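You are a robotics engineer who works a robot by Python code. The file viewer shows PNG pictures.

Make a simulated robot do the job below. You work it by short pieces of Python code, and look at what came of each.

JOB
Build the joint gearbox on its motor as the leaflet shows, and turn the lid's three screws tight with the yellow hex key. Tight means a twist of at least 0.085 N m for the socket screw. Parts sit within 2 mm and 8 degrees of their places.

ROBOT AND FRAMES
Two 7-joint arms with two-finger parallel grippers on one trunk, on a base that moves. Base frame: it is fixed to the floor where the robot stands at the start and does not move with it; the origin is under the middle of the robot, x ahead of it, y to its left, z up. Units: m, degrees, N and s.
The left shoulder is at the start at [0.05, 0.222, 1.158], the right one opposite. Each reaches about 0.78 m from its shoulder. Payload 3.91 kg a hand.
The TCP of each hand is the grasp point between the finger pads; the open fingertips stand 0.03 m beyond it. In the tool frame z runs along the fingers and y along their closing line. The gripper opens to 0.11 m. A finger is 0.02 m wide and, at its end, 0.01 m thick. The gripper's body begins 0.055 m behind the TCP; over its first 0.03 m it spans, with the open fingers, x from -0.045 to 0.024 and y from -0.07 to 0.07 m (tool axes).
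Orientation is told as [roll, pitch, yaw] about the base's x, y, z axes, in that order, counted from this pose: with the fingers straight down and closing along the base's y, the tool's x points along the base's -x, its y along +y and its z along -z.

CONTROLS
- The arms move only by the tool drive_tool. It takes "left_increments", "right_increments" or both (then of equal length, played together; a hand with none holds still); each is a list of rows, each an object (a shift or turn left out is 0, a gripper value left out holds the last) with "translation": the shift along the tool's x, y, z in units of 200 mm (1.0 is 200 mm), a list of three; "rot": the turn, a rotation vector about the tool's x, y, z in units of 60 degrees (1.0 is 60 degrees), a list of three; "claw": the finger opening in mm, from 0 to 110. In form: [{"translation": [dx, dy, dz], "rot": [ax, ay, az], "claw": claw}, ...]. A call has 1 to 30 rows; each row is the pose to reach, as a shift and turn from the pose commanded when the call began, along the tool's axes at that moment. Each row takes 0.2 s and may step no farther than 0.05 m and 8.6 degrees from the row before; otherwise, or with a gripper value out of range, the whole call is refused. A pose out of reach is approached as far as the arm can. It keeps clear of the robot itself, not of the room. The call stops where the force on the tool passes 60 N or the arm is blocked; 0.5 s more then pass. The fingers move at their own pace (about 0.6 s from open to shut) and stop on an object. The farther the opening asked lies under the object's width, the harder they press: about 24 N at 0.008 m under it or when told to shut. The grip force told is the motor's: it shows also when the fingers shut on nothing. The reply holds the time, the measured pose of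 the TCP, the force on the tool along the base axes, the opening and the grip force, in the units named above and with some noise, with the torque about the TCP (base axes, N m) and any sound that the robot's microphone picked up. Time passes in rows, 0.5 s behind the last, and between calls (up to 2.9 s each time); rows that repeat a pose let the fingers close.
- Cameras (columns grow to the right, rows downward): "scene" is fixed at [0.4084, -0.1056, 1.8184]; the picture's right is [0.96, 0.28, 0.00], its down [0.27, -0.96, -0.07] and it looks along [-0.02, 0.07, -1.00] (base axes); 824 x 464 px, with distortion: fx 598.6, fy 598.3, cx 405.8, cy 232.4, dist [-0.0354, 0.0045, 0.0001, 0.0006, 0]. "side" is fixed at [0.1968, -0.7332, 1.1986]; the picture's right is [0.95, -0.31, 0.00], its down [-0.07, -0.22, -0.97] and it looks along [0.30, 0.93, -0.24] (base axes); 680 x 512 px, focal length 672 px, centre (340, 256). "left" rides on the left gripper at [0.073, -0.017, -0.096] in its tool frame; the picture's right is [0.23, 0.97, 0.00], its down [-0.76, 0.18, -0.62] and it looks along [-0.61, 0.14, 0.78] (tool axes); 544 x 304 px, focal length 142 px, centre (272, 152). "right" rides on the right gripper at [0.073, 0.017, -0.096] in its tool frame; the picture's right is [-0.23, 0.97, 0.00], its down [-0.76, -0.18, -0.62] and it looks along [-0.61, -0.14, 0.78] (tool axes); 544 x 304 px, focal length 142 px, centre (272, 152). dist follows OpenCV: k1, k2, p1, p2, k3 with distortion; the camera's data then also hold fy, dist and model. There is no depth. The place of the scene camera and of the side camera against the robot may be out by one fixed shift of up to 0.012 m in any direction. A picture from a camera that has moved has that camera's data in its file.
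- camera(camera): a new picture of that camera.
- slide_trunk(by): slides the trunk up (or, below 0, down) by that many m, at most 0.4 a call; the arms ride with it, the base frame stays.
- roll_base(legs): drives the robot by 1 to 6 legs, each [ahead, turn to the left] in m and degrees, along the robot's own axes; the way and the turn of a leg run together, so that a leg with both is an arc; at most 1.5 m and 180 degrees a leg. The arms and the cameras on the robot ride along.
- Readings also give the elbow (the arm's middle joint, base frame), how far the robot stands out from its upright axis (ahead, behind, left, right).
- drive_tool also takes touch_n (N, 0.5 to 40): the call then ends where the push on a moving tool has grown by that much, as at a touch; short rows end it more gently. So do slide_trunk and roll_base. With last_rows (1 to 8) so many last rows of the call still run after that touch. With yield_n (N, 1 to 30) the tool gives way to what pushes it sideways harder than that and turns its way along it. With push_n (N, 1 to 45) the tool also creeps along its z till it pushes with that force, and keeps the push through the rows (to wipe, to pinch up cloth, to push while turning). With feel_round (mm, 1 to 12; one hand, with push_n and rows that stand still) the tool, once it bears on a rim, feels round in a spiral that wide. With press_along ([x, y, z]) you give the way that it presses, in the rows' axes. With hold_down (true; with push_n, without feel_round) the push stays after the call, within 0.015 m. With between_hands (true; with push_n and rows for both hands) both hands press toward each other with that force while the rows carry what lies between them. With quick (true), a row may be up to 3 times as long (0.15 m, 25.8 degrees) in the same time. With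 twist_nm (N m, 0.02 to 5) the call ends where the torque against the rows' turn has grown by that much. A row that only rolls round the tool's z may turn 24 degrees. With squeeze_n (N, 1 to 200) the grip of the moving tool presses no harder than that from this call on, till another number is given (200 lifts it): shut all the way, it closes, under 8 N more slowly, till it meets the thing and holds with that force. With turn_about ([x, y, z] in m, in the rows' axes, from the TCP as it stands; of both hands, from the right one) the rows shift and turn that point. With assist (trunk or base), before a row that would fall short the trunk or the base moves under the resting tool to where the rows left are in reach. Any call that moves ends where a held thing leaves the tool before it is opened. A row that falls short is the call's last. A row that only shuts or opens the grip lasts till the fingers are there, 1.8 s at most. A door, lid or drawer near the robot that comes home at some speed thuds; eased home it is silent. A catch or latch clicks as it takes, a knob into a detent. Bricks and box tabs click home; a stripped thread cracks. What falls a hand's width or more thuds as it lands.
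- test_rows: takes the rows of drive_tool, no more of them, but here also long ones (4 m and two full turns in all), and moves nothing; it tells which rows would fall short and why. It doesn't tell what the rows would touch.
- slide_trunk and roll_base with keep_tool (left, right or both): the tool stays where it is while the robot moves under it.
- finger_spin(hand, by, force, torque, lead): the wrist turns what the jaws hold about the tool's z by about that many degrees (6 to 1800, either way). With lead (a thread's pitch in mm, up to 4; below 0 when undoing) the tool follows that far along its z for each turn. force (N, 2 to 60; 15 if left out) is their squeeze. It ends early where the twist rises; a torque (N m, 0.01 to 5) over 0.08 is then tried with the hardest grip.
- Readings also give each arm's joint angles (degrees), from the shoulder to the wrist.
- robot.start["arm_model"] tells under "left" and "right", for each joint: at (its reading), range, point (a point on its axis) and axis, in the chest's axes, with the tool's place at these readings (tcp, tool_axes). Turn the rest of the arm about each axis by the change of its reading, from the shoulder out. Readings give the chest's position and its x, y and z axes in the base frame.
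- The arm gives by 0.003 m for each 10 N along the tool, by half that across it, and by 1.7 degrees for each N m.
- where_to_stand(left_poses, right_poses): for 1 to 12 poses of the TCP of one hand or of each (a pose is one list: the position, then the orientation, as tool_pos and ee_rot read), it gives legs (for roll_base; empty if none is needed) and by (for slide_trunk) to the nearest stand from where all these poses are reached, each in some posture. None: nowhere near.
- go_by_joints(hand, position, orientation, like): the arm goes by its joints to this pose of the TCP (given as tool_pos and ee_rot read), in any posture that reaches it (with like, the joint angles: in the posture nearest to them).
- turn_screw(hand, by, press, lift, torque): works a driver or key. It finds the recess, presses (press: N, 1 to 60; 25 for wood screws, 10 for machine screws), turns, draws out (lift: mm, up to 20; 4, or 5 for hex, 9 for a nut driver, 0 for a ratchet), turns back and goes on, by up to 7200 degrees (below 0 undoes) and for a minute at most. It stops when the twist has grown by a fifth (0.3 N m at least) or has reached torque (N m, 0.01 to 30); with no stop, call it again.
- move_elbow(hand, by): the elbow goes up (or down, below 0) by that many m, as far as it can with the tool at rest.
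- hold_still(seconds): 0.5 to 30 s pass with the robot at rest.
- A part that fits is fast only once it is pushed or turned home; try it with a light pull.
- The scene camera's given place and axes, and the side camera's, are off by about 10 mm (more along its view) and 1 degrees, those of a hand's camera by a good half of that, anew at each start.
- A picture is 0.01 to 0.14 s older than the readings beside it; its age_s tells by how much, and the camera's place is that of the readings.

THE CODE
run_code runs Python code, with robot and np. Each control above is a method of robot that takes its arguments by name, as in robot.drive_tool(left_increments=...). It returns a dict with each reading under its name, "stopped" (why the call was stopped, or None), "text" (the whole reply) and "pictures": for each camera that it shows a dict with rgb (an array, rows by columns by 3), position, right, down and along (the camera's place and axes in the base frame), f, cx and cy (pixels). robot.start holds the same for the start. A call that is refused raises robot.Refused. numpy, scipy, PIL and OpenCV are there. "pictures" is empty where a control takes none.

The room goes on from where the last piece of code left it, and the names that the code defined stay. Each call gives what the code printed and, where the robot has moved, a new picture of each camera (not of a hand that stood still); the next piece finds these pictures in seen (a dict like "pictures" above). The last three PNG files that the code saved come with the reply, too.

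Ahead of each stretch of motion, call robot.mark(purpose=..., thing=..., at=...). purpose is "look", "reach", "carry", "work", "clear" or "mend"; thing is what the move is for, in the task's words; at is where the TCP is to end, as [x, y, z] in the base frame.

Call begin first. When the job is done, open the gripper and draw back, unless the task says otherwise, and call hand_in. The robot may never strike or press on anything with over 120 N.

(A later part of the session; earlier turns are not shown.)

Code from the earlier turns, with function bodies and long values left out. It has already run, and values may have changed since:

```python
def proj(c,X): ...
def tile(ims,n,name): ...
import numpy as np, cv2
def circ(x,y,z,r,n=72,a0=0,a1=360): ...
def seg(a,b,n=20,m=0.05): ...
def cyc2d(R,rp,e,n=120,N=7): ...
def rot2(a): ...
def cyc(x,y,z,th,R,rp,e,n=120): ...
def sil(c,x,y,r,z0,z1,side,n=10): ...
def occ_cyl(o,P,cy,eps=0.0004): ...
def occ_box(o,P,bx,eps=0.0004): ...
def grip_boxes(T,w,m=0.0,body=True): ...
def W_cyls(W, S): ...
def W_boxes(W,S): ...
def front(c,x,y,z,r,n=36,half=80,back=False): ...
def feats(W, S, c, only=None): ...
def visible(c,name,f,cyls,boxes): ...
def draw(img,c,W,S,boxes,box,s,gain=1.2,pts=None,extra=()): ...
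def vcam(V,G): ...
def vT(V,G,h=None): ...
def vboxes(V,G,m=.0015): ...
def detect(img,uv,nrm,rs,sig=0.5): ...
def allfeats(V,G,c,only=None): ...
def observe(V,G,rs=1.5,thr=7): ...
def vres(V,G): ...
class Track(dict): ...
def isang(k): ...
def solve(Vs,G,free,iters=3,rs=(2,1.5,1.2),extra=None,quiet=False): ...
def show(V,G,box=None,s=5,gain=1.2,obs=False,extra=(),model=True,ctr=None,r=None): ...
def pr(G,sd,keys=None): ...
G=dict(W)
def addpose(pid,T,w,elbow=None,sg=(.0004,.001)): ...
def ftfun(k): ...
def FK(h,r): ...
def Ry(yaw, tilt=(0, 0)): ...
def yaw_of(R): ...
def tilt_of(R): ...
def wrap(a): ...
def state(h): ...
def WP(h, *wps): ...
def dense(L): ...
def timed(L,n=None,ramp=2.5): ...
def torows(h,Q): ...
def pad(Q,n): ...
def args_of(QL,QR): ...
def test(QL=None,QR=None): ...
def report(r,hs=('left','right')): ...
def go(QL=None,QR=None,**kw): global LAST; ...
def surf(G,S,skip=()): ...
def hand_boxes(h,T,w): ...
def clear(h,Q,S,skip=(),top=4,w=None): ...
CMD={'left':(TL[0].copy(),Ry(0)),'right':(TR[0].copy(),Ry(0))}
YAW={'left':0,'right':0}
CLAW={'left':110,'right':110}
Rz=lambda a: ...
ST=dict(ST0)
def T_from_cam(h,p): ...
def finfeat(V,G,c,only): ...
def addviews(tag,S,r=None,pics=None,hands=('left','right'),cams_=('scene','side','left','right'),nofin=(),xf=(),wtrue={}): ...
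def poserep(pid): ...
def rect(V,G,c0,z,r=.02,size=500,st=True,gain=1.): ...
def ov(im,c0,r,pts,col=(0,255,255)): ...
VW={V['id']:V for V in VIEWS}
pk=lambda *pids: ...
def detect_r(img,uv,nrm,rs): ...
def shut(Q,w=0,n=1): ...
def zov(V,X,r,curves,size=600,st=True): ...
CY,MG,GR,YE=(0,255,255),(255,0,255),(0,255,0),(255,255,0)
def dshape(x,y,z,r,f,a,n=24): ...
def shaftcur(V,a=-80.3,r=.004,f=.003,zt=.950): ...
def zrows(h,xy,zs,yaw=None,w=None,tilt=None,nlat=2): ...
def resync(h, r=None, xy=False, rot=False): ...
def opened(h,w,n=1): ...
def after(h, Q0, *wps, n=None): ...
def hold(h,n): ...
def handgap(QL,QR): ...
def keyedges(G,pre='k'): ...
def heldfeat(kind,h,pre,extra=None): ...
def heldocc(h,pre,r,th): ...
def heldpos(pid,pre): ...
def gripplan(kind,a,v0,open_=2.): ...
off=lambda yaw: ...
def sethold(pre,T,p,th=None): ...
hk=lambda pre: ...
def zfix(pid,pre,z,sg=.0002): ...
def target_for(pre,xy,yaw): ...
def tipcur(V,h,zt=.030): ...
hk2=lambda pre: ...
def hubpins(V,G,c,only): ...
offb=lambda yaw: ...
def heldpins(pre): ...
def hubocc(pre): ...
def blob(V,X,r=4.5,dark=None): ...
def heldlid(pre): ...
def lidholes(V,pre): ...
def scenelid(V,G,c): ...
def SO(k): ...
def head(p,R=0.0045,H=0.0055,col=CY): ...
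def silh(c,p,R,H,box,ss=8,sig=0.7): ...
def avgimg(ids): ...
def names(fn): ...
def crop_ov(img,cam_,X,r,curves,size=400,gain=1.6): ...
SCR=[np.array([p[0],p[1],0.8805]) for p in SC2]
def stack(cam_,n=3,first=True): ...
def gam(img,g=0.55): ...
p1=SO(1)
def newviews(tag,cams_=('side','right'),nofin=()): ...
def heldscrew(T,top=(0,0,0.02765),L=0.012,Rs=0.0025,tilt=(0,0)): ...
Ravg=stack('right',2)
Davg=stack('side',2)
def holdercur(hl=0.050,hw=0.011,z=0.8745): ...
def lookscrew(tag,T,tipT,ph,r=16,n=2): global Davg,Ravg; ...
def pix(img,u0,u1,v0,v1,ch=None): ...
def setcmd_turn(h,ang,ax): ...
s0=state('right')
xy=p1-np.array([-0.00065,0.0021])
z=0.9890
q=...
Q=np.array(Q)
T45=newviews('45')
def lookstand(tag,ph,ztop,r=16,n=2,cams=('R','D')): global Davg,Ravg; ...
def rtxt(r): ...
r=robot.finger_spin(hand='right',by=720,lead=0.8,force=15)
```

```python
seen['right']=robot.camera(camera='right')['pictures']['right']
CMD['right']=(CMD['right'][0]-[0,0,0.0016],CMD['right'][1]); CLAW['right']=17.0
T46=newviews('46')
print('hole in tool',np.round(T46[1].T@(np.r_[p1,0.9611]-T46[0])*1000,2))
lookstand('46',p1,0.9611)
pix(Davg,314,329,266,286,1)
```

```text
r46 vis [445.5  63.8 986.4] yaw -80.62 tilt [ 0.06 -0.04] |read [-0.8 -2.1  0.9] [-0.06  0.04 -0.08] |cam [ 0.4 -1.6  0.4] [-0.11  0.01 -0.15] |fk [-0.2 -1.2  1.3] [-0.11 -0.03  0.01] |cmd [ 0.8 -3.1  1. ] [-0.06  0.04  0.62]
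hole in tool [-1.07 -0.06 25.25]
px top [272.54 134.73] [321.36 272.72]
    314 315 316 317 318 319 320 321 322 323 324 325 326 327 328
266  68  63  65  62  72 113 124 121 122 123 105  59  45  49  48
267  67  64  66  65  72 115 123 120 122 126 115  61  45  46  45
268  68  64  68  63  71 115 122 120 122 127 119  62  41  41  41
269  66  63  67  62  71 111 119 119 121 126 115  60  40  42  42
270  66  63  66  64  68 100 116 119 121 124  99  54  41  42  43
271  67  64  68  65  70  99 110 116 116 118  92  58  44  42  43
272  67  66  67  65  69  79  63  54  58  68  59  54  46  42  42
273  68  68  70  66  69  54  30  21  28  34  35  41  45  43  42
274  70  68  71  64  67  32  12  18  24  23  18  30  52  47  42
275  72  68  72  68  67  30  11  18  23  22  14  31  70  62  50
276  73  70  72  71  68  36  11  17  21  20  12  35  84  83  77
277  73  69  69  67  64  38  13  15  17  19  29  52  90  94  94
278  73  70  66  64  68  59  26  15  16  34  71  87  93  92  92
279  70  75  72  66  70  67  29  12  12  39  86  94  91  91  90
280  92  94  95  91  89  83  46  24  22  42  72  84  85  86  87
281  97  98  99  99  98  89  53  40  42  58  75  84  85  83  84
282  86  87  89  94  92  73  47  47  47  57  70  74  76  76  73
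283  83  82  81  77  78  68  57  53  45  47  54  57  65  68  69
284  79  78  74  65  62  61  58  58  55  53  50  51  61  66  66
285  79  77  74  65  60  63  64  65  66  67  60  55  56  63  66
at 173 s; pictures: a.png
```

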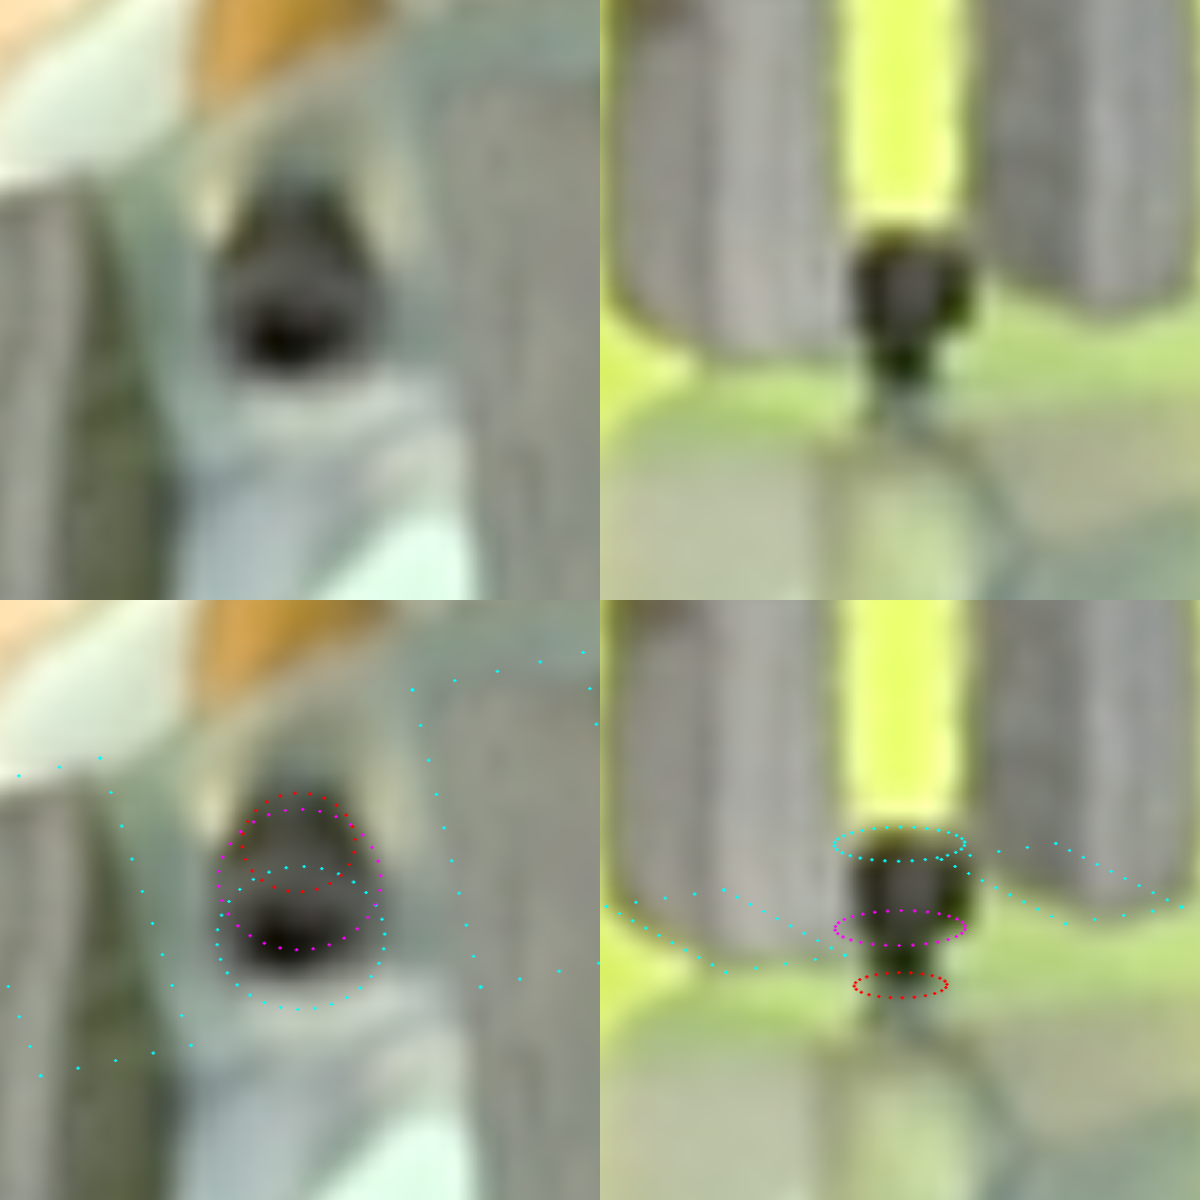

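```python
def sweep(y0,y1,mx=23.8):
    n=int(np.ceil(abs(y1-y0)/mx+0.6))
    w=np.ones(n); 
    if n>2: w[0]=w[-1]=0.7
    s=np.cumsum(w)/w.sum()
    assert np.abs(np.diff(np.r_[0,s])*(y1-y0)).max()<24
    return y0+(y1-y0)*s
def stroke(y1,y0=None,up=0.0,dxy=(0,0),wopen=17,wshut=5,pitch=0.0008):
    q=state('right'); Q=[]
    if q[6]<wopen-1: q=q.copy(); q[6]=wopen; Q.append(q)
    if y0 is not None and abs(y0-q[3])>1:
        ys=sweep(q[3],y0); qa=q.copy()
        for i,yw in enumerate(ys):
            f_=(i+1)/len(ys); q=qa.copy(); q[3]=yw; q[2]+=up*f_; q[:2]+=np.array(dxy)*f_; Q.append(q)
    q=q.copy(); q[6]=wshut; Q.append(q); qa=q.copy()
    for yw in sweep(qa[3],y1):
        q=qa.copy(); q[3]=yw; q[2]-=pitch*(qa[3]-yw)/360; Q.append(q)
    return np.array(Q)
Q=stroke(-251); print(np.round(Q,4)); print(test(None,Q)['text'])
Qt=np.tile(state('right'),(14,1)); Qt[:,3]=np.linspace(48,-255,14); print(clear('right',Qt,ST,()))
for k in (0,2):
    Qt[:,:2]=SO(k); print(k,clear('right',Qt,ST,()))
Qt[:,:2]=p1; print(handgap(np.tile(state('left'),(14,1)),Qt))
```

```text
[[   0.4463    0.0606    0.9874  -80.        0.       -0.        5.    ]
 [   0.4463    0.0606    0.9874  -96.1757    0.       -0.        5.    ]
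 [   0.4463    0.0606    0.9873 -119.2838    0.       -0.        5.    ]
 [   0.4463    0.0606    0.9873 -142.3919    0.       -0.        5.    ]
 [   0.4463    0.0606    0.9872 -165.5       0.       -0.        5.    ]
 [   0.4463    0.0606    0.9872 -188.6081    0.       -0.        5.    ]
 [   0.4463    0.0606    0.9871 -211.7162    0.       -0.        5.    ]
 [   0.4463    0.0606    0.9871 -234.8243    0.       -0.        5.    ]
 [   0.4463    0.0606    0.987  -251.        0.       -0.        5.    ]]
every row is in reach
every row is in reach
[('so1', 10.3, 'row', 1, 'box', 0), ('pin4', 10.4, 'row', 0, 'box', 3), ('hubb', 20.8, 'row', 0, 'box', 4)]
0 [('pin2', 10.4, 'row', 1, 'box', 0), ('pin1', 10.4, 'row', 2, 'box', 3), ('so0', 10.5, 'row', 2, 'box', 0), ('hubb', 21.7, 'row', 7, 'box', 4)]
2 [('pin6', 10.4, 'row', 0, 'box', 0), ('so2', 10.5, 'row', 6, 'box', 3), ('hubb', 21.3, 'row', 4, 'box', 1)]
[58, 66, 78, 61, 47, 43, 50, 63, 58, 72, 72, 59, 62, 85]
at 173 s; pictures: scene, side
```

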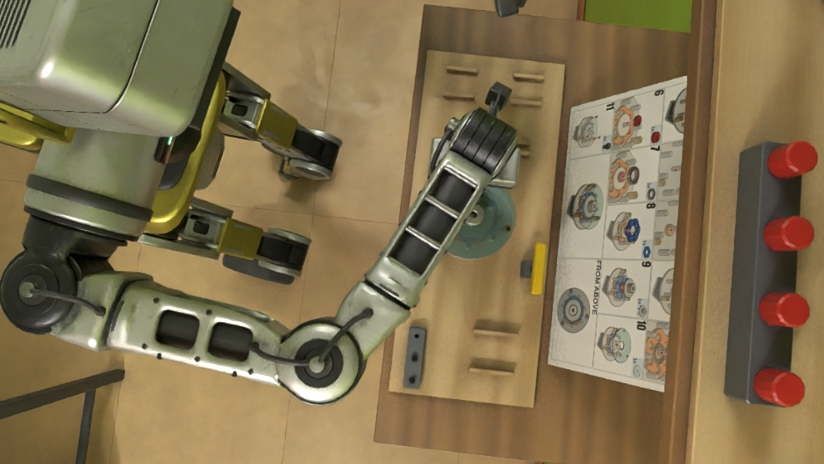

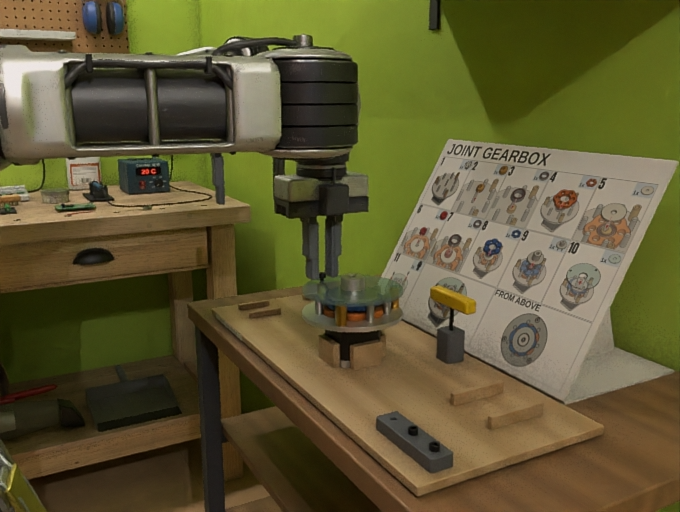

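```python
r=go(None,stroke(-251),squeeze_n=200)
if r['stopped'] is None and np.linalg.norm(r['right_force'])<9:
    Q=stroke(-251,45,up=0.0001); print(len(Q))
    r=go(None,Q)
```

```text
t 175.8 stopped: None
right pos [0.4446 0.0621 0.9868] rpy [0.0, -0.1, 108.4] F [-0.6, 1.7, -0.2] M [0.04, 0.0, 0.01] w 0.0089 g 11.8 | meas-cmd [-1.7  1.5 -0.2] [ 0.09  0.03 -0.6 ] fk-cmd [-1.6  2.5 -0. ] q [90.4, 1.4, -91.2, 75.7, -89.2, 88.9, 146.0]
  > right joints allow a turn about the tool's z of: [20.0, -310.0]
30
t 183.1 stopped: None
right pos [0.4449 0.0629 0.985 ] rpy [0.1, 0.1, 108.5] F [-0.6, -0.3, 2.6] M [-0.02, 0.03, 0.0] w 0.0088 g 11.7 | meas-cmd [-1.4  2.3 -1.5] [-0.13  0.06 -0.5 ] fk-cmd [-1.2  2.1 -0.1] q [90.5, 1.3, -91.5, 75.6, -89.2, 88.8, 145.7]
  > right joints allow a turn about the tool's z of: [20.0, -310.0]
at 183 s; pictures: scene, right, side
```

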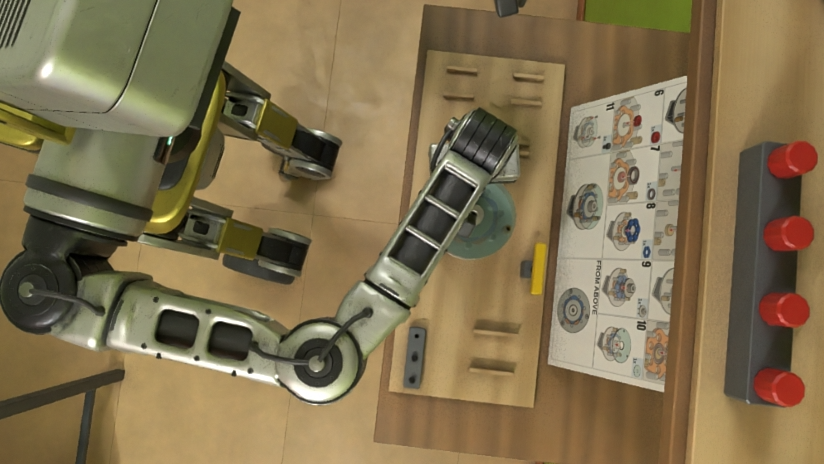

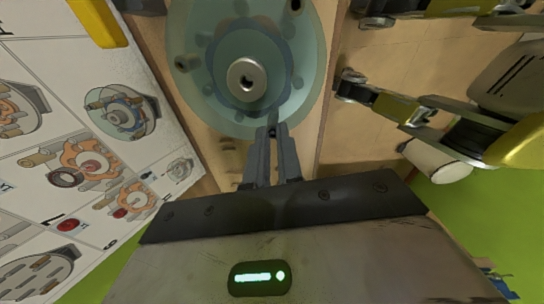

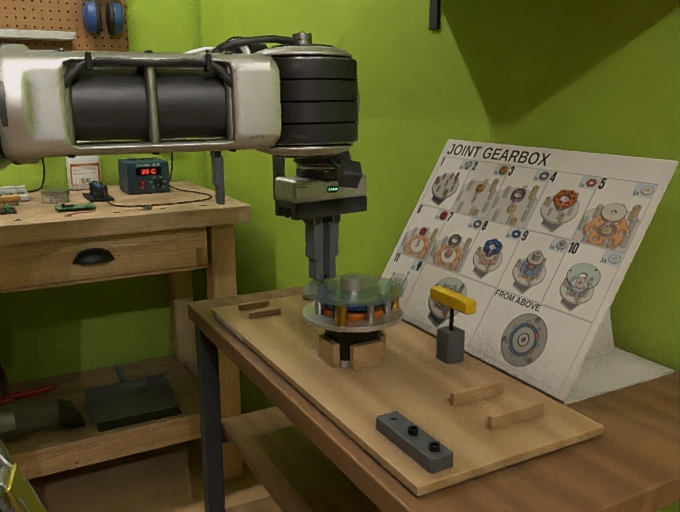

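```python
T47=newviews('47')
print('hole in tool',np.round(T47[1].T@(np.r_[p1,0.960]-T47[0])*1000,2),'tips z',T47[0][2]-0.0315)
if T47[0][2]-0.0315>0.9525:
    for i in range(3):
        r=go(None,stroke(-251,45,up=0.0007 if i==0 else 0.0005))
        if r['stopped'] is not None or np.linalg.norm(r['right_force'])>9 or abs(r['right_torque'][2])>0.06: break
```

```text
r47 vis [445.8  60.7 985.5] yaw 108.99 tilt [ 0.16 -0.08] |read [-0.9  2.2 -0.5] [-0.29  0.14 -0.49] |cam [ 1.5  1.6 -0.3] [-0.3   0.05 -0.5 ] |fk [-0.8  2.1  0.9] [-0.28  0.05 -0.41] |cmd [ 0.5 -0.   1. ] [-0.16  0.08  0.01]
hole in tool [-1.94 -0.46 25.49] tips z 0.9539840042442341
t 190.6 stopped: None
right pos [0.4449 0.0615 0.9855] rpy [0.2, 0.1, 108.4] F [0.0, -1.0, 0.2] M [-0.02, -0.06, 0.0] w 0.0087 g 17.1 | meas-cmd [-1.4  0.9 -1. ] [-0.16  0.16 -0.6 ] fk-cmd [-1.1  1.9 -0.8] q [90.6, 1.3, -91.7, 75.5, -88.9, 88.7, 145.8]
  > right joints allow a turn about the tool's z of: [20.0, -310.0]
t 197.7 stopped: None
right pos [0.4442 0.0618 0.9862] rpy [-0.2, 0.0, 108.5] F [-0.7, 1.3, 2.5] M [0.0, 0.0, 0.07] w 0.0085 g 10.5 | meas-cmd [-2.1  1.2 -0.1] [ 0.06 -0.19 -0.5 ] fk-cmd [-1.   2.2  0.9] q [90.8, 1.4, -91.7, 75.7, -88.9, 88.5, 145.8]
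  > right joints allow a turn about the tool's z of: [20.0, -310.0]
at 198 s; pictures: scene, side
```

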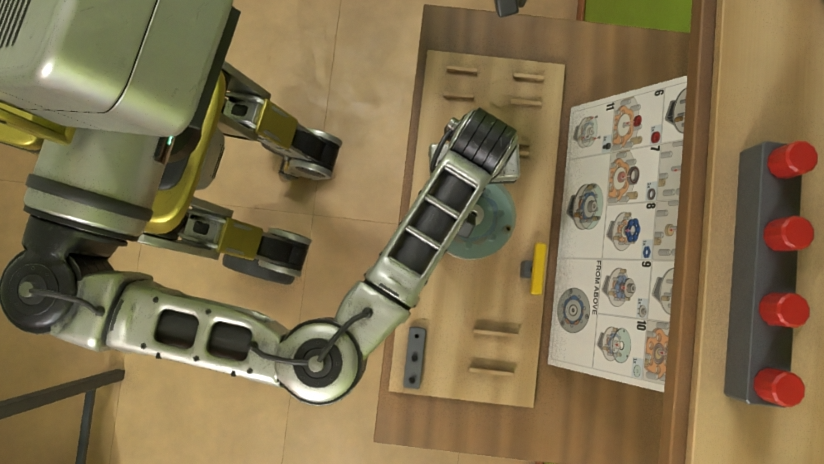

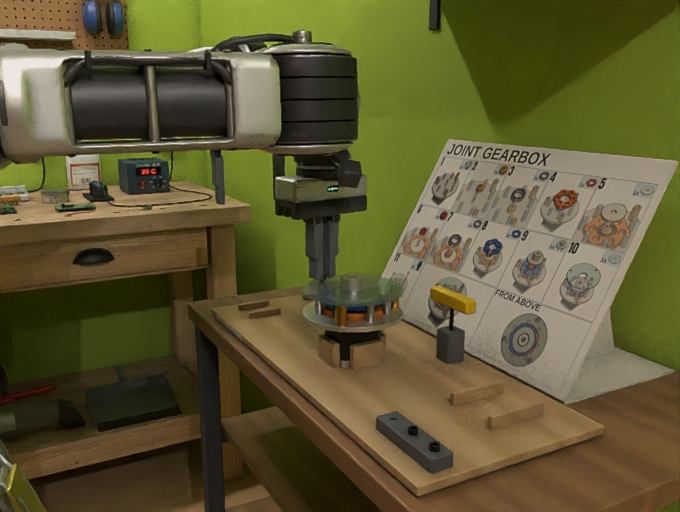

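```python
ims_={'right':[],'side':[]}
for i in range(3):
    for cam_ in ('right','side'):
        rr=robot.camera(camera=cam_); ims_[cam_].append(rr['pictures'][cam_]['rgb'].astype(float))
        if cam_=='right': seen['right']=rr['pictures']['right']
        print({k:v for k,v in rr.items() if k in ('right_force','right_torque','time_s')})
T48=newviews('48')
Ravg=np.mean(ims_['right'],0); Davg=np.mean(ims_['side'],0)
lookstand('48',p1,0.9588,n=0)
pix(Davg,314,329,270,286,1)
```

```text
{}
{}
{}
{}
{}
{}
r48 vis [445.7  60.6 986.1] yaw 108.84 tilt [ 0.22 -0.08] |read [-1.5  1.2  0.1] [-0.15 -0.1  -0.34] |cam [ 1.6  1.7 -0.3] [-0.25  0.07 -0.43] |fk [-0.5  2.3  1.1] [-0.18 -0.03 -0.37] |cmd [0.5 0.1 0.2] [-0.22  0.08  0.16]
px top [272.3  134.48] [321.37 274.44]
    314 315 316 317 318 319 320 321 322 323 324 325 326 327 328
270  51  53  55  63  65  64  62  69  61  44  39  42  44  43  40
271  52  51  57  63  65  63  63  69  59  45  42  43  42  42  40
272  52  52  57  63  66  63  62  67  58  46  49  44  40  40  38
273  53  54  59  62  66  62  60  61  56  45  43  36  38  38  35
274  53  54  58  61  65  61  58  59  52  40  34  30  36  39  37
275  51  53  59  65  66  62  55  61  53  36  29  28  33  36  37
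276  49  51  56  69  70  64  53  58  50  35  25  29  37  37  36
277  49  49  54  66  68  61  54  61  53  40  30  34  54  55  51
278  59  50  55  63  66  57  53  58  54  40  28  39  71  82  83
279  83  70  60  60  61  56  51  52  47  35  32  49  77  85  87
280  84  84  82  77  69  59  46  34  30  35  48  68  79  82  83
281  80  82  85  84  74  60  40  30  33  46  64  74  77  77  80
282  79  80  82  80  76  57  42  37  38  50  62  67  69  73  75
283  81  82  80  76  70  62  55  51  48  50  59  61  64  71  73
284  77  77  75  69  62  59  59  59  58  58  61  62  65  69  70
285  78  78  75  68  62  62  62  62  65  64  61  59  60  65  68
at 198 s; pictures: a.png
```

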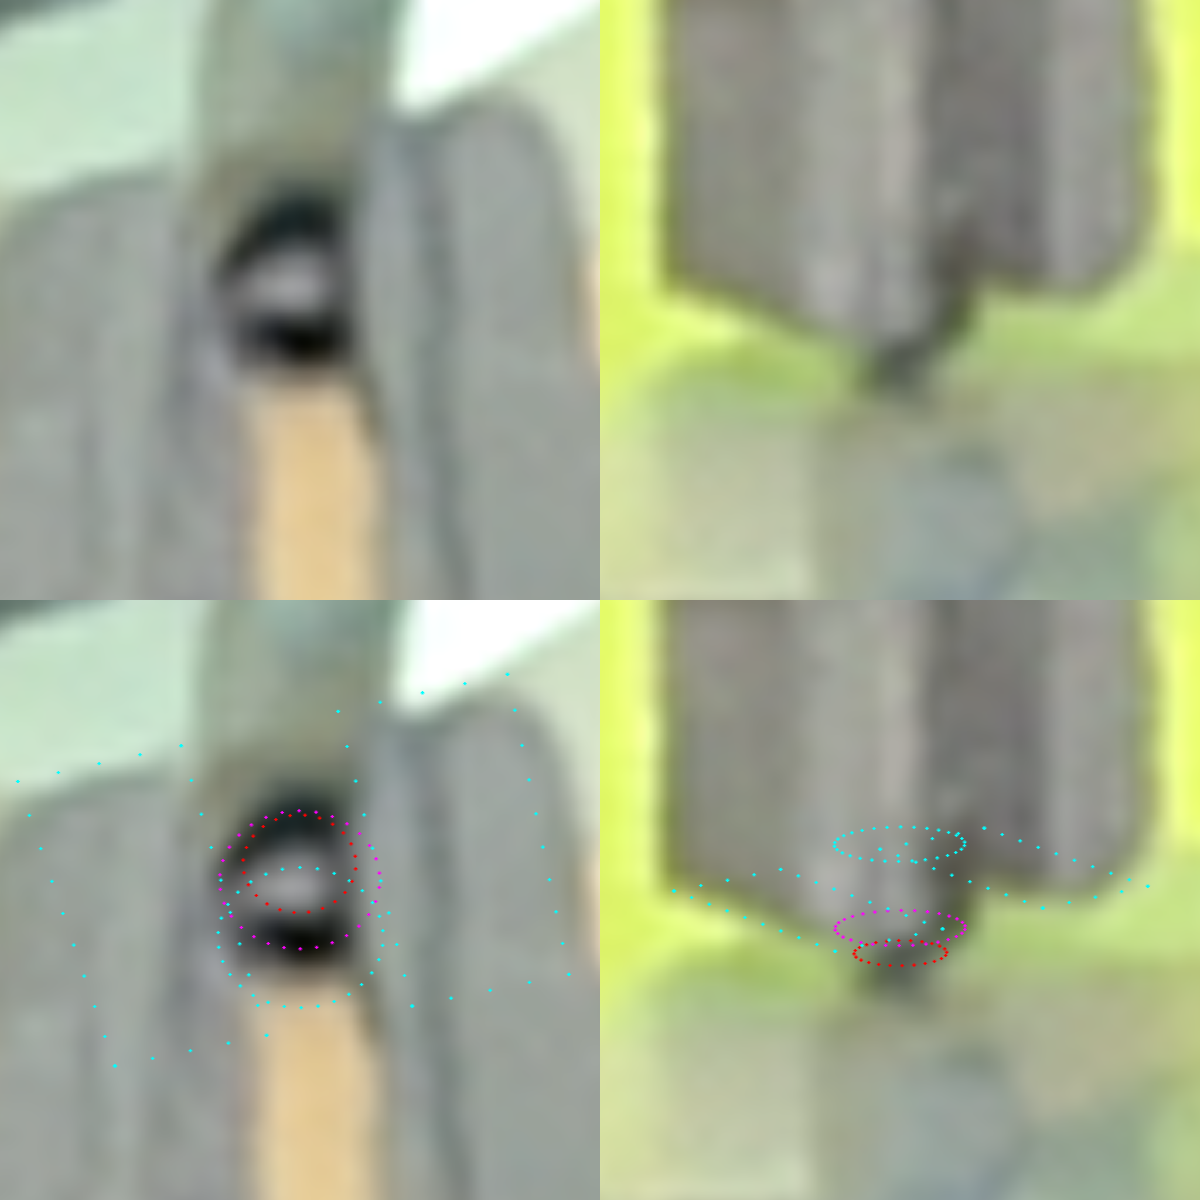

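```python
r=robot.hold_still(seconds=0.5); rtxt(r)
```

```text
time_s: 198.2
right_tool_pos: [0.4442, 0.0618, 0.9862]
right_ee_rot: [0.0, -0.1, 108.2]
right_force: [0.3, 0.8, 2.7]
right_mean force: [-0.74, 0.63, 2.5]
right_torque: [0.04, 0.02, 0.03]
right_width: 0.0084
right_grasp_force: 10.6
right_joint angles: [90.8, 1.4, -91.7, 75.7, -88.9, 88.5, 146.0]
trunk travel left (down, up): [-0.422, 0.061]
at 198 s; pictures: scene, side
```

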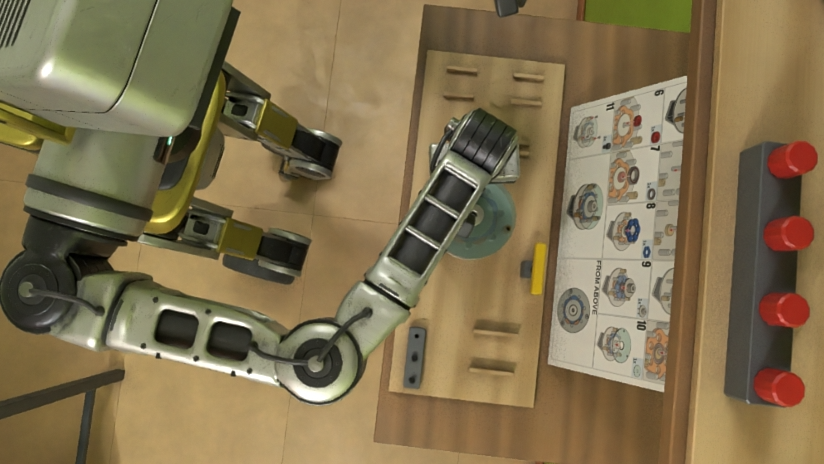

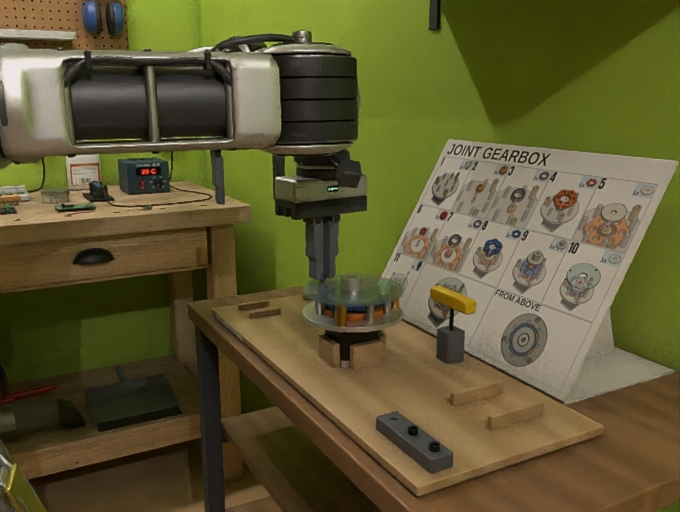

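```python
robot.mark(purpose='reach',thing='second socket screw',at=[float(SCR[1][0]),float(SCR[1][1]),0.907])
Qa=opened('right',19)
tx,ty=SCR[1][:2]+[0.0003,-0.0020]
Qb=after('right',Qa,dict(z=1.014,yaw=-240,r=0.015),dict(p=(0.443,-0.085,1.014),yaw=-165,r=0.05),dict(p=(tx,ty,0.955),yaw=-90,r=0.03),dict(z=0.919,yaw=-80))
Q=Qb
print(np.round(Q,4)); print(test(None,Q)['text']); print(clear('right',Q,ST,()))
```

```text
[[   0.4463    0.0606    0.9863 -251.        0.       -0.       19.    ]
 [   0.4463    0.0606    0.9904 -249.3775    0.        0.       19.    ]
 [   0.4463    0.0604    1.0022 -244.5736    0.        0.       19.    ]
 [   0.4461    0.0537    1.0125 -237.0019    0.        0.       19.    ]
 [   0.4458    0.0394    1.014  -229.0484    0.        0.       19.    ]
 [   0.4454    0.0239    1.014  -221.0949    0.        0.       19.    ]
 [   0.4451    0.0085    1.014  -213.1414    0.        0.       19.    ]
 [   0.4447   -0.007     1.014  -205.1879    0.        0.       19.    ]
 [   0.4444   -0.0224    1.014  -197.2344    0.        0.       19.    ]
 [   0.4441   -0.0378    1.014  -189.2809    0.        0.       19.    ]
 [   0.4438   -0.0531    1.0133 -181.3274    0.        0.       19.    ]
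 [   0.4438   -0.0682    1.0117 -173.374     0.        0.       19.    ]
 [   0.4439   -0.083     1.0091 -165.4205    0.        0.       19.    ]
 [   0.4442   -0.0975    1.0055 -157.467     0.        0.       19.    ]
 [   0.4446   -0.1118    1.001  -149.5135    0.        0.       19.    ]
 [   0.4452   -0.1259    0.9955 -141.56      0.        0.       19.    ]
 [   0.4459   -0.1398    0.9893 -133.6065    0.        0.       19.    ]
 [   0.4467   -0.1537    0.983  -125.653     0.        0.       19.    ]
 [   0.4474   -0.1676    0.9768 -117.6995    0.        0.       19.    ]
 [   0.4482   -0.1815    0.9705 -109.746     0.        0.       19.    ]
 [   0.4489   -0.1951    0.9639 -101.7926    0.        0.       19.    ]
 [   0.4495   -0.2067    0.9539  -93.8391    0.        0.       19.    ]
 [   0.4499   -0.2142    0.9389  -86.2992    0.        0.       19.    ]
 [   0.45     -0.2159    0.9246  -81.5589    0.        0.       19.    ]
 [   0.45     -0.2159    0.919   -80.        0.        0.       19.    ]]
every row is in reach
every row is in reach
[('holder', 7.0, 'row', 24, 'box', 0), ('pin4', 9.3, 'row', 0, 'box', 0), ('so1', 9.8, 'row', 0, 'box', 3), ('hubb', 17.4, 'row', 5, 'box', 3)]
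at 198 s; pictures: scene, side
```

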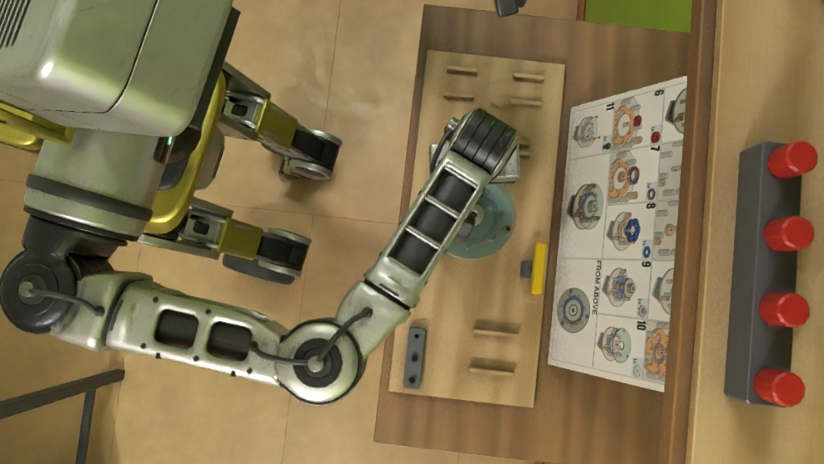

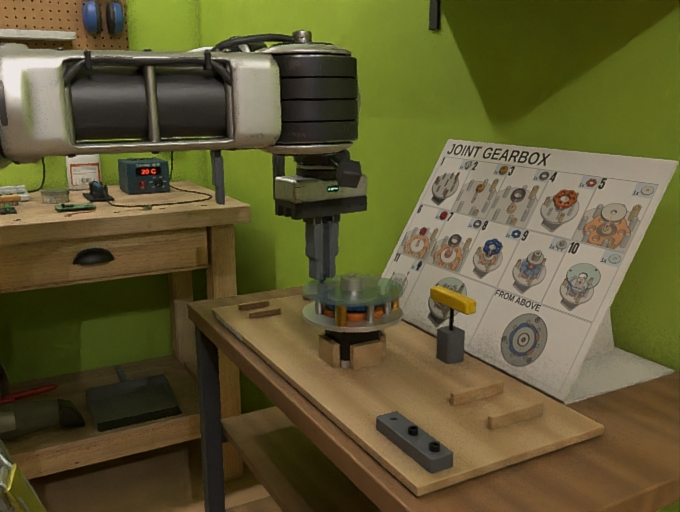

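```python
q=Q[-1].copy(); Q[-1,2]=0.9165; q[2]=0.912
Q=np.vstack([Q,q]); Q[-3,2]=0.9255
r=go(None,Q)
```

```text
t 203.9 stopped: None
right pos [ 0.4467 -0.2157  0.912 ] rpy [-0.3, 0.0, -80.8] F [-0.7, -0.1, -0.4] M [-0.02, -0.01, 0.03] w 0.0192 g 0.1 | meas-cmd [-3.3  0.2  0. ] [-0.05  0.3  -0.8 ] fk-cmd [-3.9  1.4  0.7] q [81.2, 48.2, -93.0, 100.7, -97.5, 81.9, -46.0]
  > right joints allow a turn about the tool's z of: [220.0, -120.0]
at 204 s; pictures: scene, right, side
```

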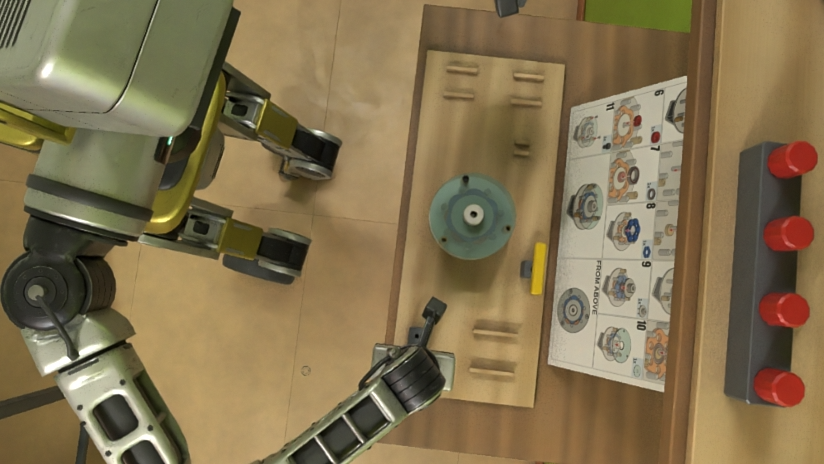

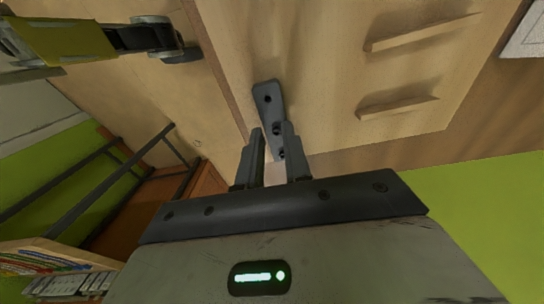

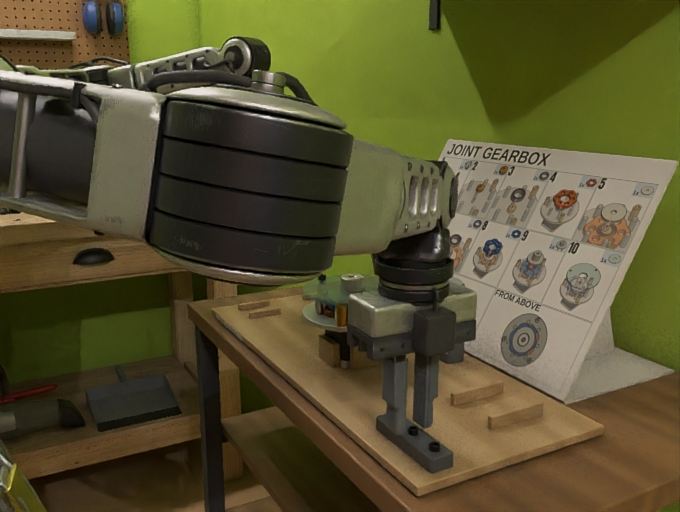

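```python
T49=newviews('49',cams_=('scene','side','right'))
def lookholder(tag,k,r=16,n=2):
    global Ravg,Davg
    Ravg=stack('right',n); Davg=stack('side',n)
    cR_=vcam(VW['R'+tag],G); cD_=vcam(VW['D'+tag],G); X=SCR[k]-[0,0,0.003]
    cur=head(SCR[k],0.0045,0.006)
    ims=[crop_ov(gam(Ravg,0.8),cR_,X,r,[],size=600,gain=1.7),crop_ov(gam(Davg,0.7),cD_,X,r*1.5,[],size=600,gain=1.7),
     crop_ov(gam(Ravg,0.8),cR_,X,r,cur+tipcur(VW['R'+tag],'right'),size=600,gain=1.7),crop_ov(gam(Davg,0.7),cD_,X,r*1.5,cur+tipcur(VW['D'+tag],'right'),size=600,gain=1.7)]
    tile(ims,2,'a.png')
    T=vT(VW['R'+tag],G)
    print('screw top in tool',np.round(T[1].T@(SCR[k]-T[0])*1000,2))
    q=np.vstack([proj(cR_,c_[0][0]) for c_ in cur])-0.5; print('model px box',np.round(q.min(0),2),np.round(q.max(0),2))
    u0,v0=q.mean(0).astype(int); pix(Ravg,u0-7,u0+9,v0-8,v0+10)
lookholder('49',1)
cD_=vcam(VW['D49'],G)
tile([crop_ov(gam(Davg,0.8),cD_,np.r_[p1,0.955],12,c_,size=600,gain=1.6) for c_ in ([],[(circ(*p1,0.9588,0.0045,n=30),CY),(circ(*p1,0.9528,0.0045,n=30),MG),(circ(*p1,0.951,0.0032,n=24),(255,0,0))])],2,'b.png')
pix(Davg,314,329,270,286,1)
```

```text
r49 vis [ 446.1 -213.   912.1] yaw -80.68 tilt [0.07 0.21] |read [ 0.6 -2.7 -0.1] [-0.12  0.08 -0.12] |cam [ 0.3 -1.7 -0.9] [-0.03 -0.09 -0.16] |fk [-0.  -1.6  0.6] [-0.14 -0.03 -0.14] |cmd [ 3.9 -3.  -0.1] [-0.07 -0.21  0.68]
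screw top in tool [-1.6   3.5  31.55]
model px box [271.59 124.52] [280.27 134.87]
    268 269 270 271 272 273 274 275 276 277 278 279 280 281 282 283
121  82  83  85  86  85  80  69  59  57  55  55  55  55  58  59  57
122  82  83  83  81  76  63  48  41  39  40  40  40  44  58  63  62
123  83  85  84  80  62  47  40  38  36  34  35  34  44  66  68  63
124  82  83  83  73  48  38  40  40  38  34  33  34  45  68  70  64
125  78  77  78  67  40  37  40  36  33  31  31  34  44  66  68  63
126  78  76  80  72  47  40  32  22  17  19  26  32  41  63  67  62
127  79  80  84  78  52  34  20  11  10  13  21  29  41  64  68  62
128  82  84  84  77  45  22  16  19  21  21  22  26  39  64  70  64
129  81  83  82  75  40  25  34  41  45  42  37  31  39  61  70  66
130  82  82  83  77  43  45  59  63  65  56  50  44  45  60  69  65
131  83  84  85  82  47  45  53  53  50  45  48  58  57  62  69  66
132  87  88  90  86  53  26  19  21  22  22  34  56  58  59  67  67
133  86  84  85  83  66  34   6   0   2   3  18  40  48  53  69  65
134  86  84  85  85  81  67  40  19   9  16  39  62  64  61  71  63
135  84  86  90  91  91  94  84  65  51  58  72  82  79  74  71  61
136  83  86  93  94  94  99  98  95  90  92  92  91  88  84  72  60
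137  85  88  91  92  92  96  99 100  97  97  97  96  93  89  73  58
138  87  89  91  92  93  95  97  98  97  95  93  92  91  90  78  60
    314 315 316 317 318 319 320 321 322 323 324 325 326 327 328
270  44  46  46  47  48  49  51  55  61  66  78  96 109 114 117
271  66  68  68  66  65  63  65  76  87  95 104 113 116 116 117
272  46  38  35  35  39  48  65  87  99 109 110 113 115 116 117
273  28  33  40  46  52  62  75  75  87 113 113 112 117 118 116
274  46  55  62  67  69  73  71  41  46  80  92  96 117 121 117
275  73  73  68  68  71  62  42  19  18  37  44  58 106 119 118
276  83  80  76  76  68  37  18  18  18  17  14  39  97 109 111
277  77  83  89  83  48  18  14  20  20  16  12  36  94 106 108
278  89 105 110  94  47  16  15  20  19  16  15  41  94 106 106
279 112 114 113  98  58  32  19  19  17  15  26  54  97 105 107
280 112 110 111 105  89  70  43  31  25  33  55  78  97 104 106
281 111 111 113 114 105  84  55  44  46  58  79  89  95 101 103
282 110 111 114 114 105  76  55  52  54  65  80  85  94 101 100
283 108 108 109 109 104  81  68  66  63  67  79  83  93  98  96
284 102 102 103 102  97  88  81  77  77  80  82  85  92  93  93
285 100 100  98  98  91  89  87  88  89  90  89  89  93  93  92
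at 204 s; pictures: a.png, b.png
```

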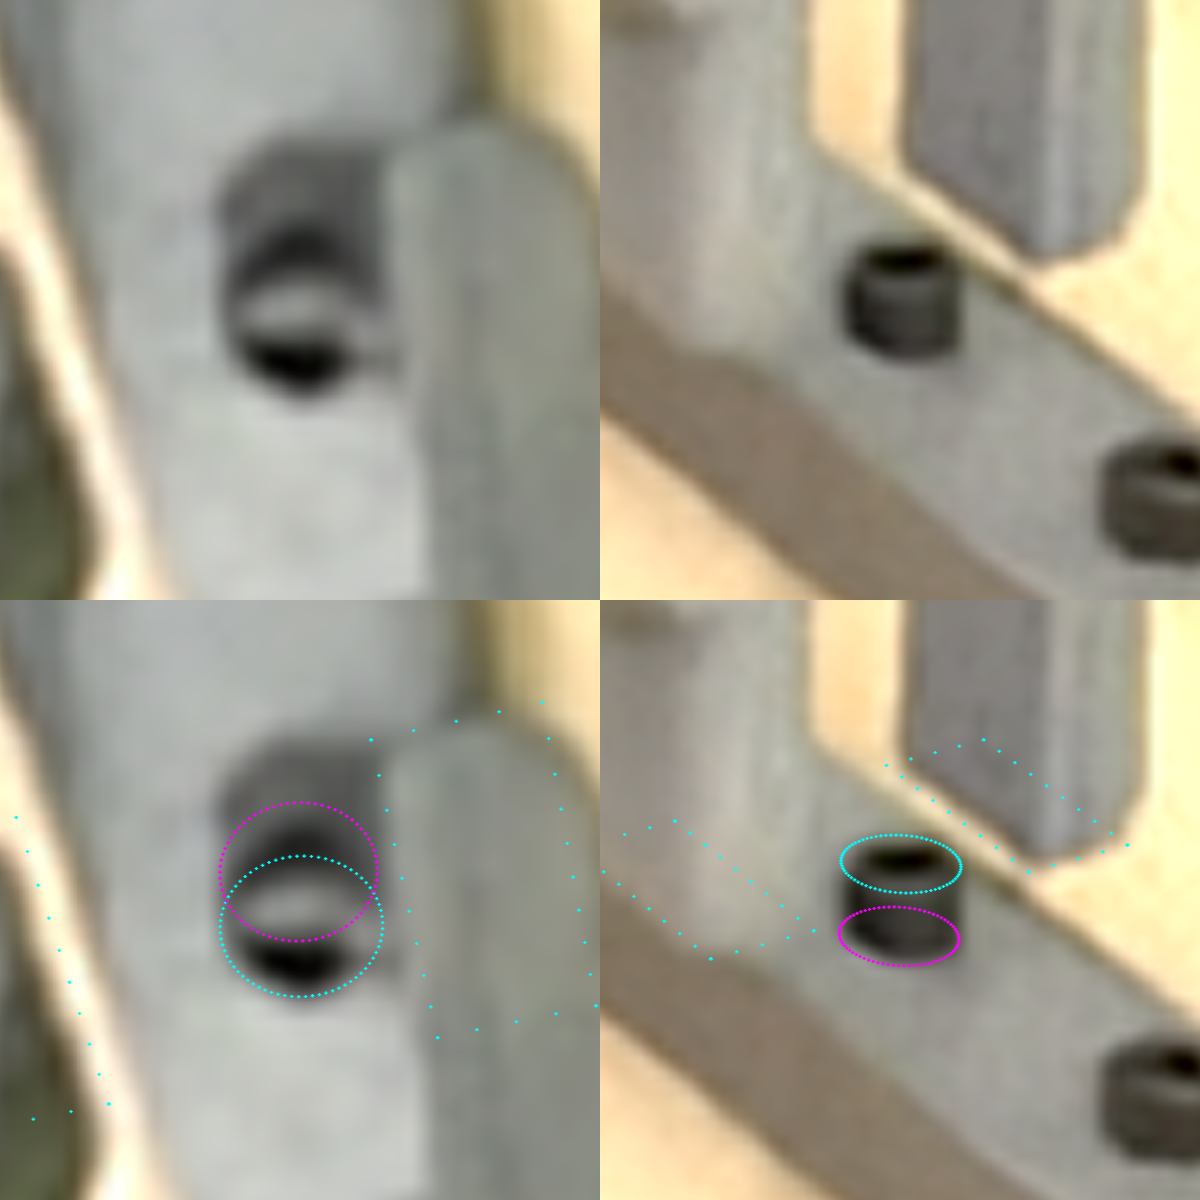

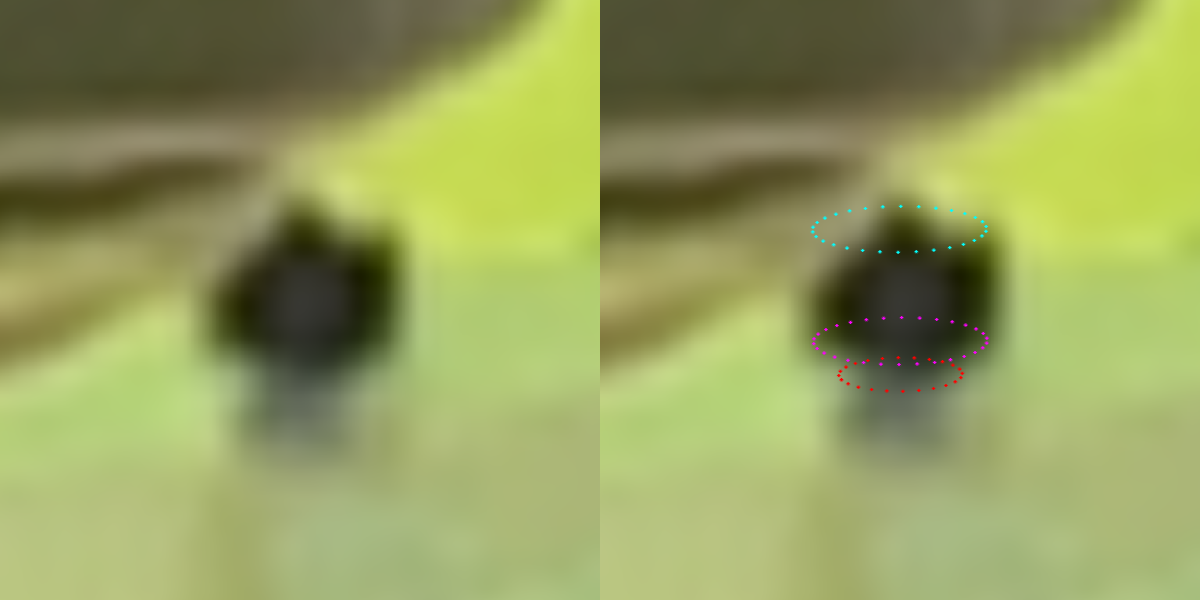

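```python
CMD['right']=(T49[0]+[0.0003,-0.002,0],Ry(-80.75)); YAW['right']=-80.75
d=T49[1]@np.array([-0.0023,0.0034,0]); d[2]=0.9067-T49[0][2]; print(d*1000)
tg=CMD['right'][0]+d
Q=zrows('right',tg[:2],[0.9108,0.9088,tg[2]+0.0006,tg[2]],w=16)
r=go(None,Q,touch_n=5)
```

```text
[ 3.72756724 -1.71900788 -5.36228294]
t 205.2 stopped: None
right pos [ 0.4511 -0.2164  0.9066] rpy [-0.3, 0.0, -80.7] F [-0.8, 0.0, 0.2] M [-0.02, 0.03, -0.04] w 0.0164 g 0.2 | meas-cmd [ 0.9  0.3 -0.1] [-0.05  0.3   0.05] fk-cmd [0.9 0.8 0.2] q [80.6, 47.6, -93.1, 99.0, -97.7, 81.3, -47.1]
  > right joints allow a turn about the tool's z of: [220.0, -120.0]
at 205 s; pictures: scene, right, side
```

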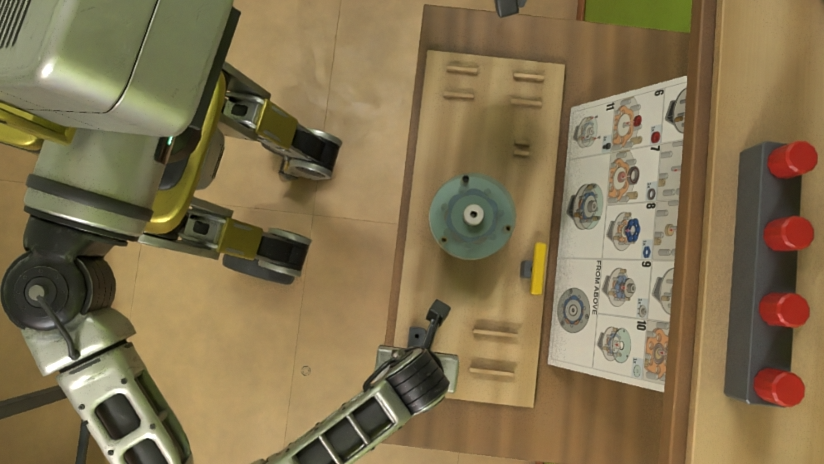

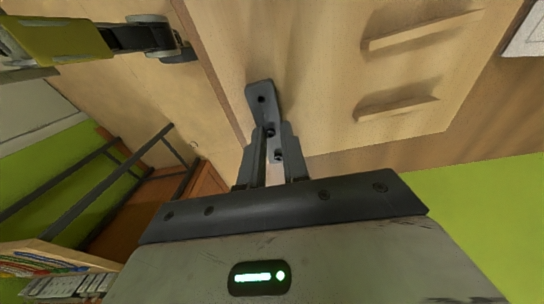

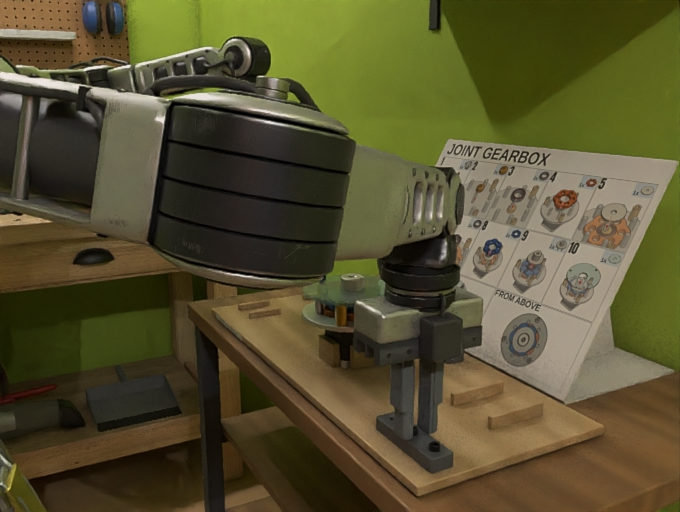

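```python
T50=newviews('50')
lookholder('50',1)
```

```text
r50 vis [ 451.6 -214.5  906.6] yaw -80.70 tilt [0.01 0.18] |read [-0.5 -1.9  0. ] [-0.06  0.12  0.  ] |cam [ 0.4 -0.9 -0.4] [ 0.04 -0.03 -0.02] |fk [-0.5 -1.4  0.3] [-0.03  0.11 -0.05] |cmd [-1.4 -2.2  0.1] [-0.01 -0.18 -0.05]
screw top in tool [ 0.82 -1.67 26.08]
model px box [266.05 126.12] [275.02 136.82]
    263 264 265 266 267 268 269 270 271 272 273 274 275 276 277 278
123  51  52  54  53  51  47  42  38  36  38  45  57  71  79  83  84
124  48  50  50  49  47  42  40  38  36  35  42  54  69  76  80  83
125  44  47  47  45  44  40  37  36  34  35  42  54  67  74  79  81
126  33  41  41  40  40  38  36  36  37  38  42  52  65  75  79  81
127  20  33  38  36  37  36  32  31  32  34  40  50  64  72  78  82
128  14  25  35  36  32  26  18  14  15  16  26  45  64  76  79  84
129  15  19  25  25  18  14  13   8   5   4  10  32  62  80  80  83
130  17  17  22  18  18  33  36  30  19  11   6  20  57  85  82  82
131  18  15  19  21  38  64  68  57  45  35  22  18  50  86  85  85
132  23  15  14  18  33  51  55  46  44  45  39  27  48  83  88  87
133  25  18  12  17  26  29  29  26  29  35  33  29  47  82  90  91
134  25  19  11  18  29  19  10  12  14  19  23  34  53  84  92  94
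135  26  18  11  18  29  17   2   2   3   6  25  54  72  89  94  95
136  26  18  14  16  26  21   8   5  14  32  58  84  90  96  96  97
137  27  20  16  22  40  45  39  42  57  79  95  99  97  97  96  98
138  29  21  20  38  69  76  77  85  91  96  95  95  94  95  95  95
139  30  23  24  50  91  94  93  93  93  93  92  93  93  93  94  95
140  30  24  25  52  93  95  95  93  91  92  91  93  92  92  94  95
at 205 s; pictures: a.png
```

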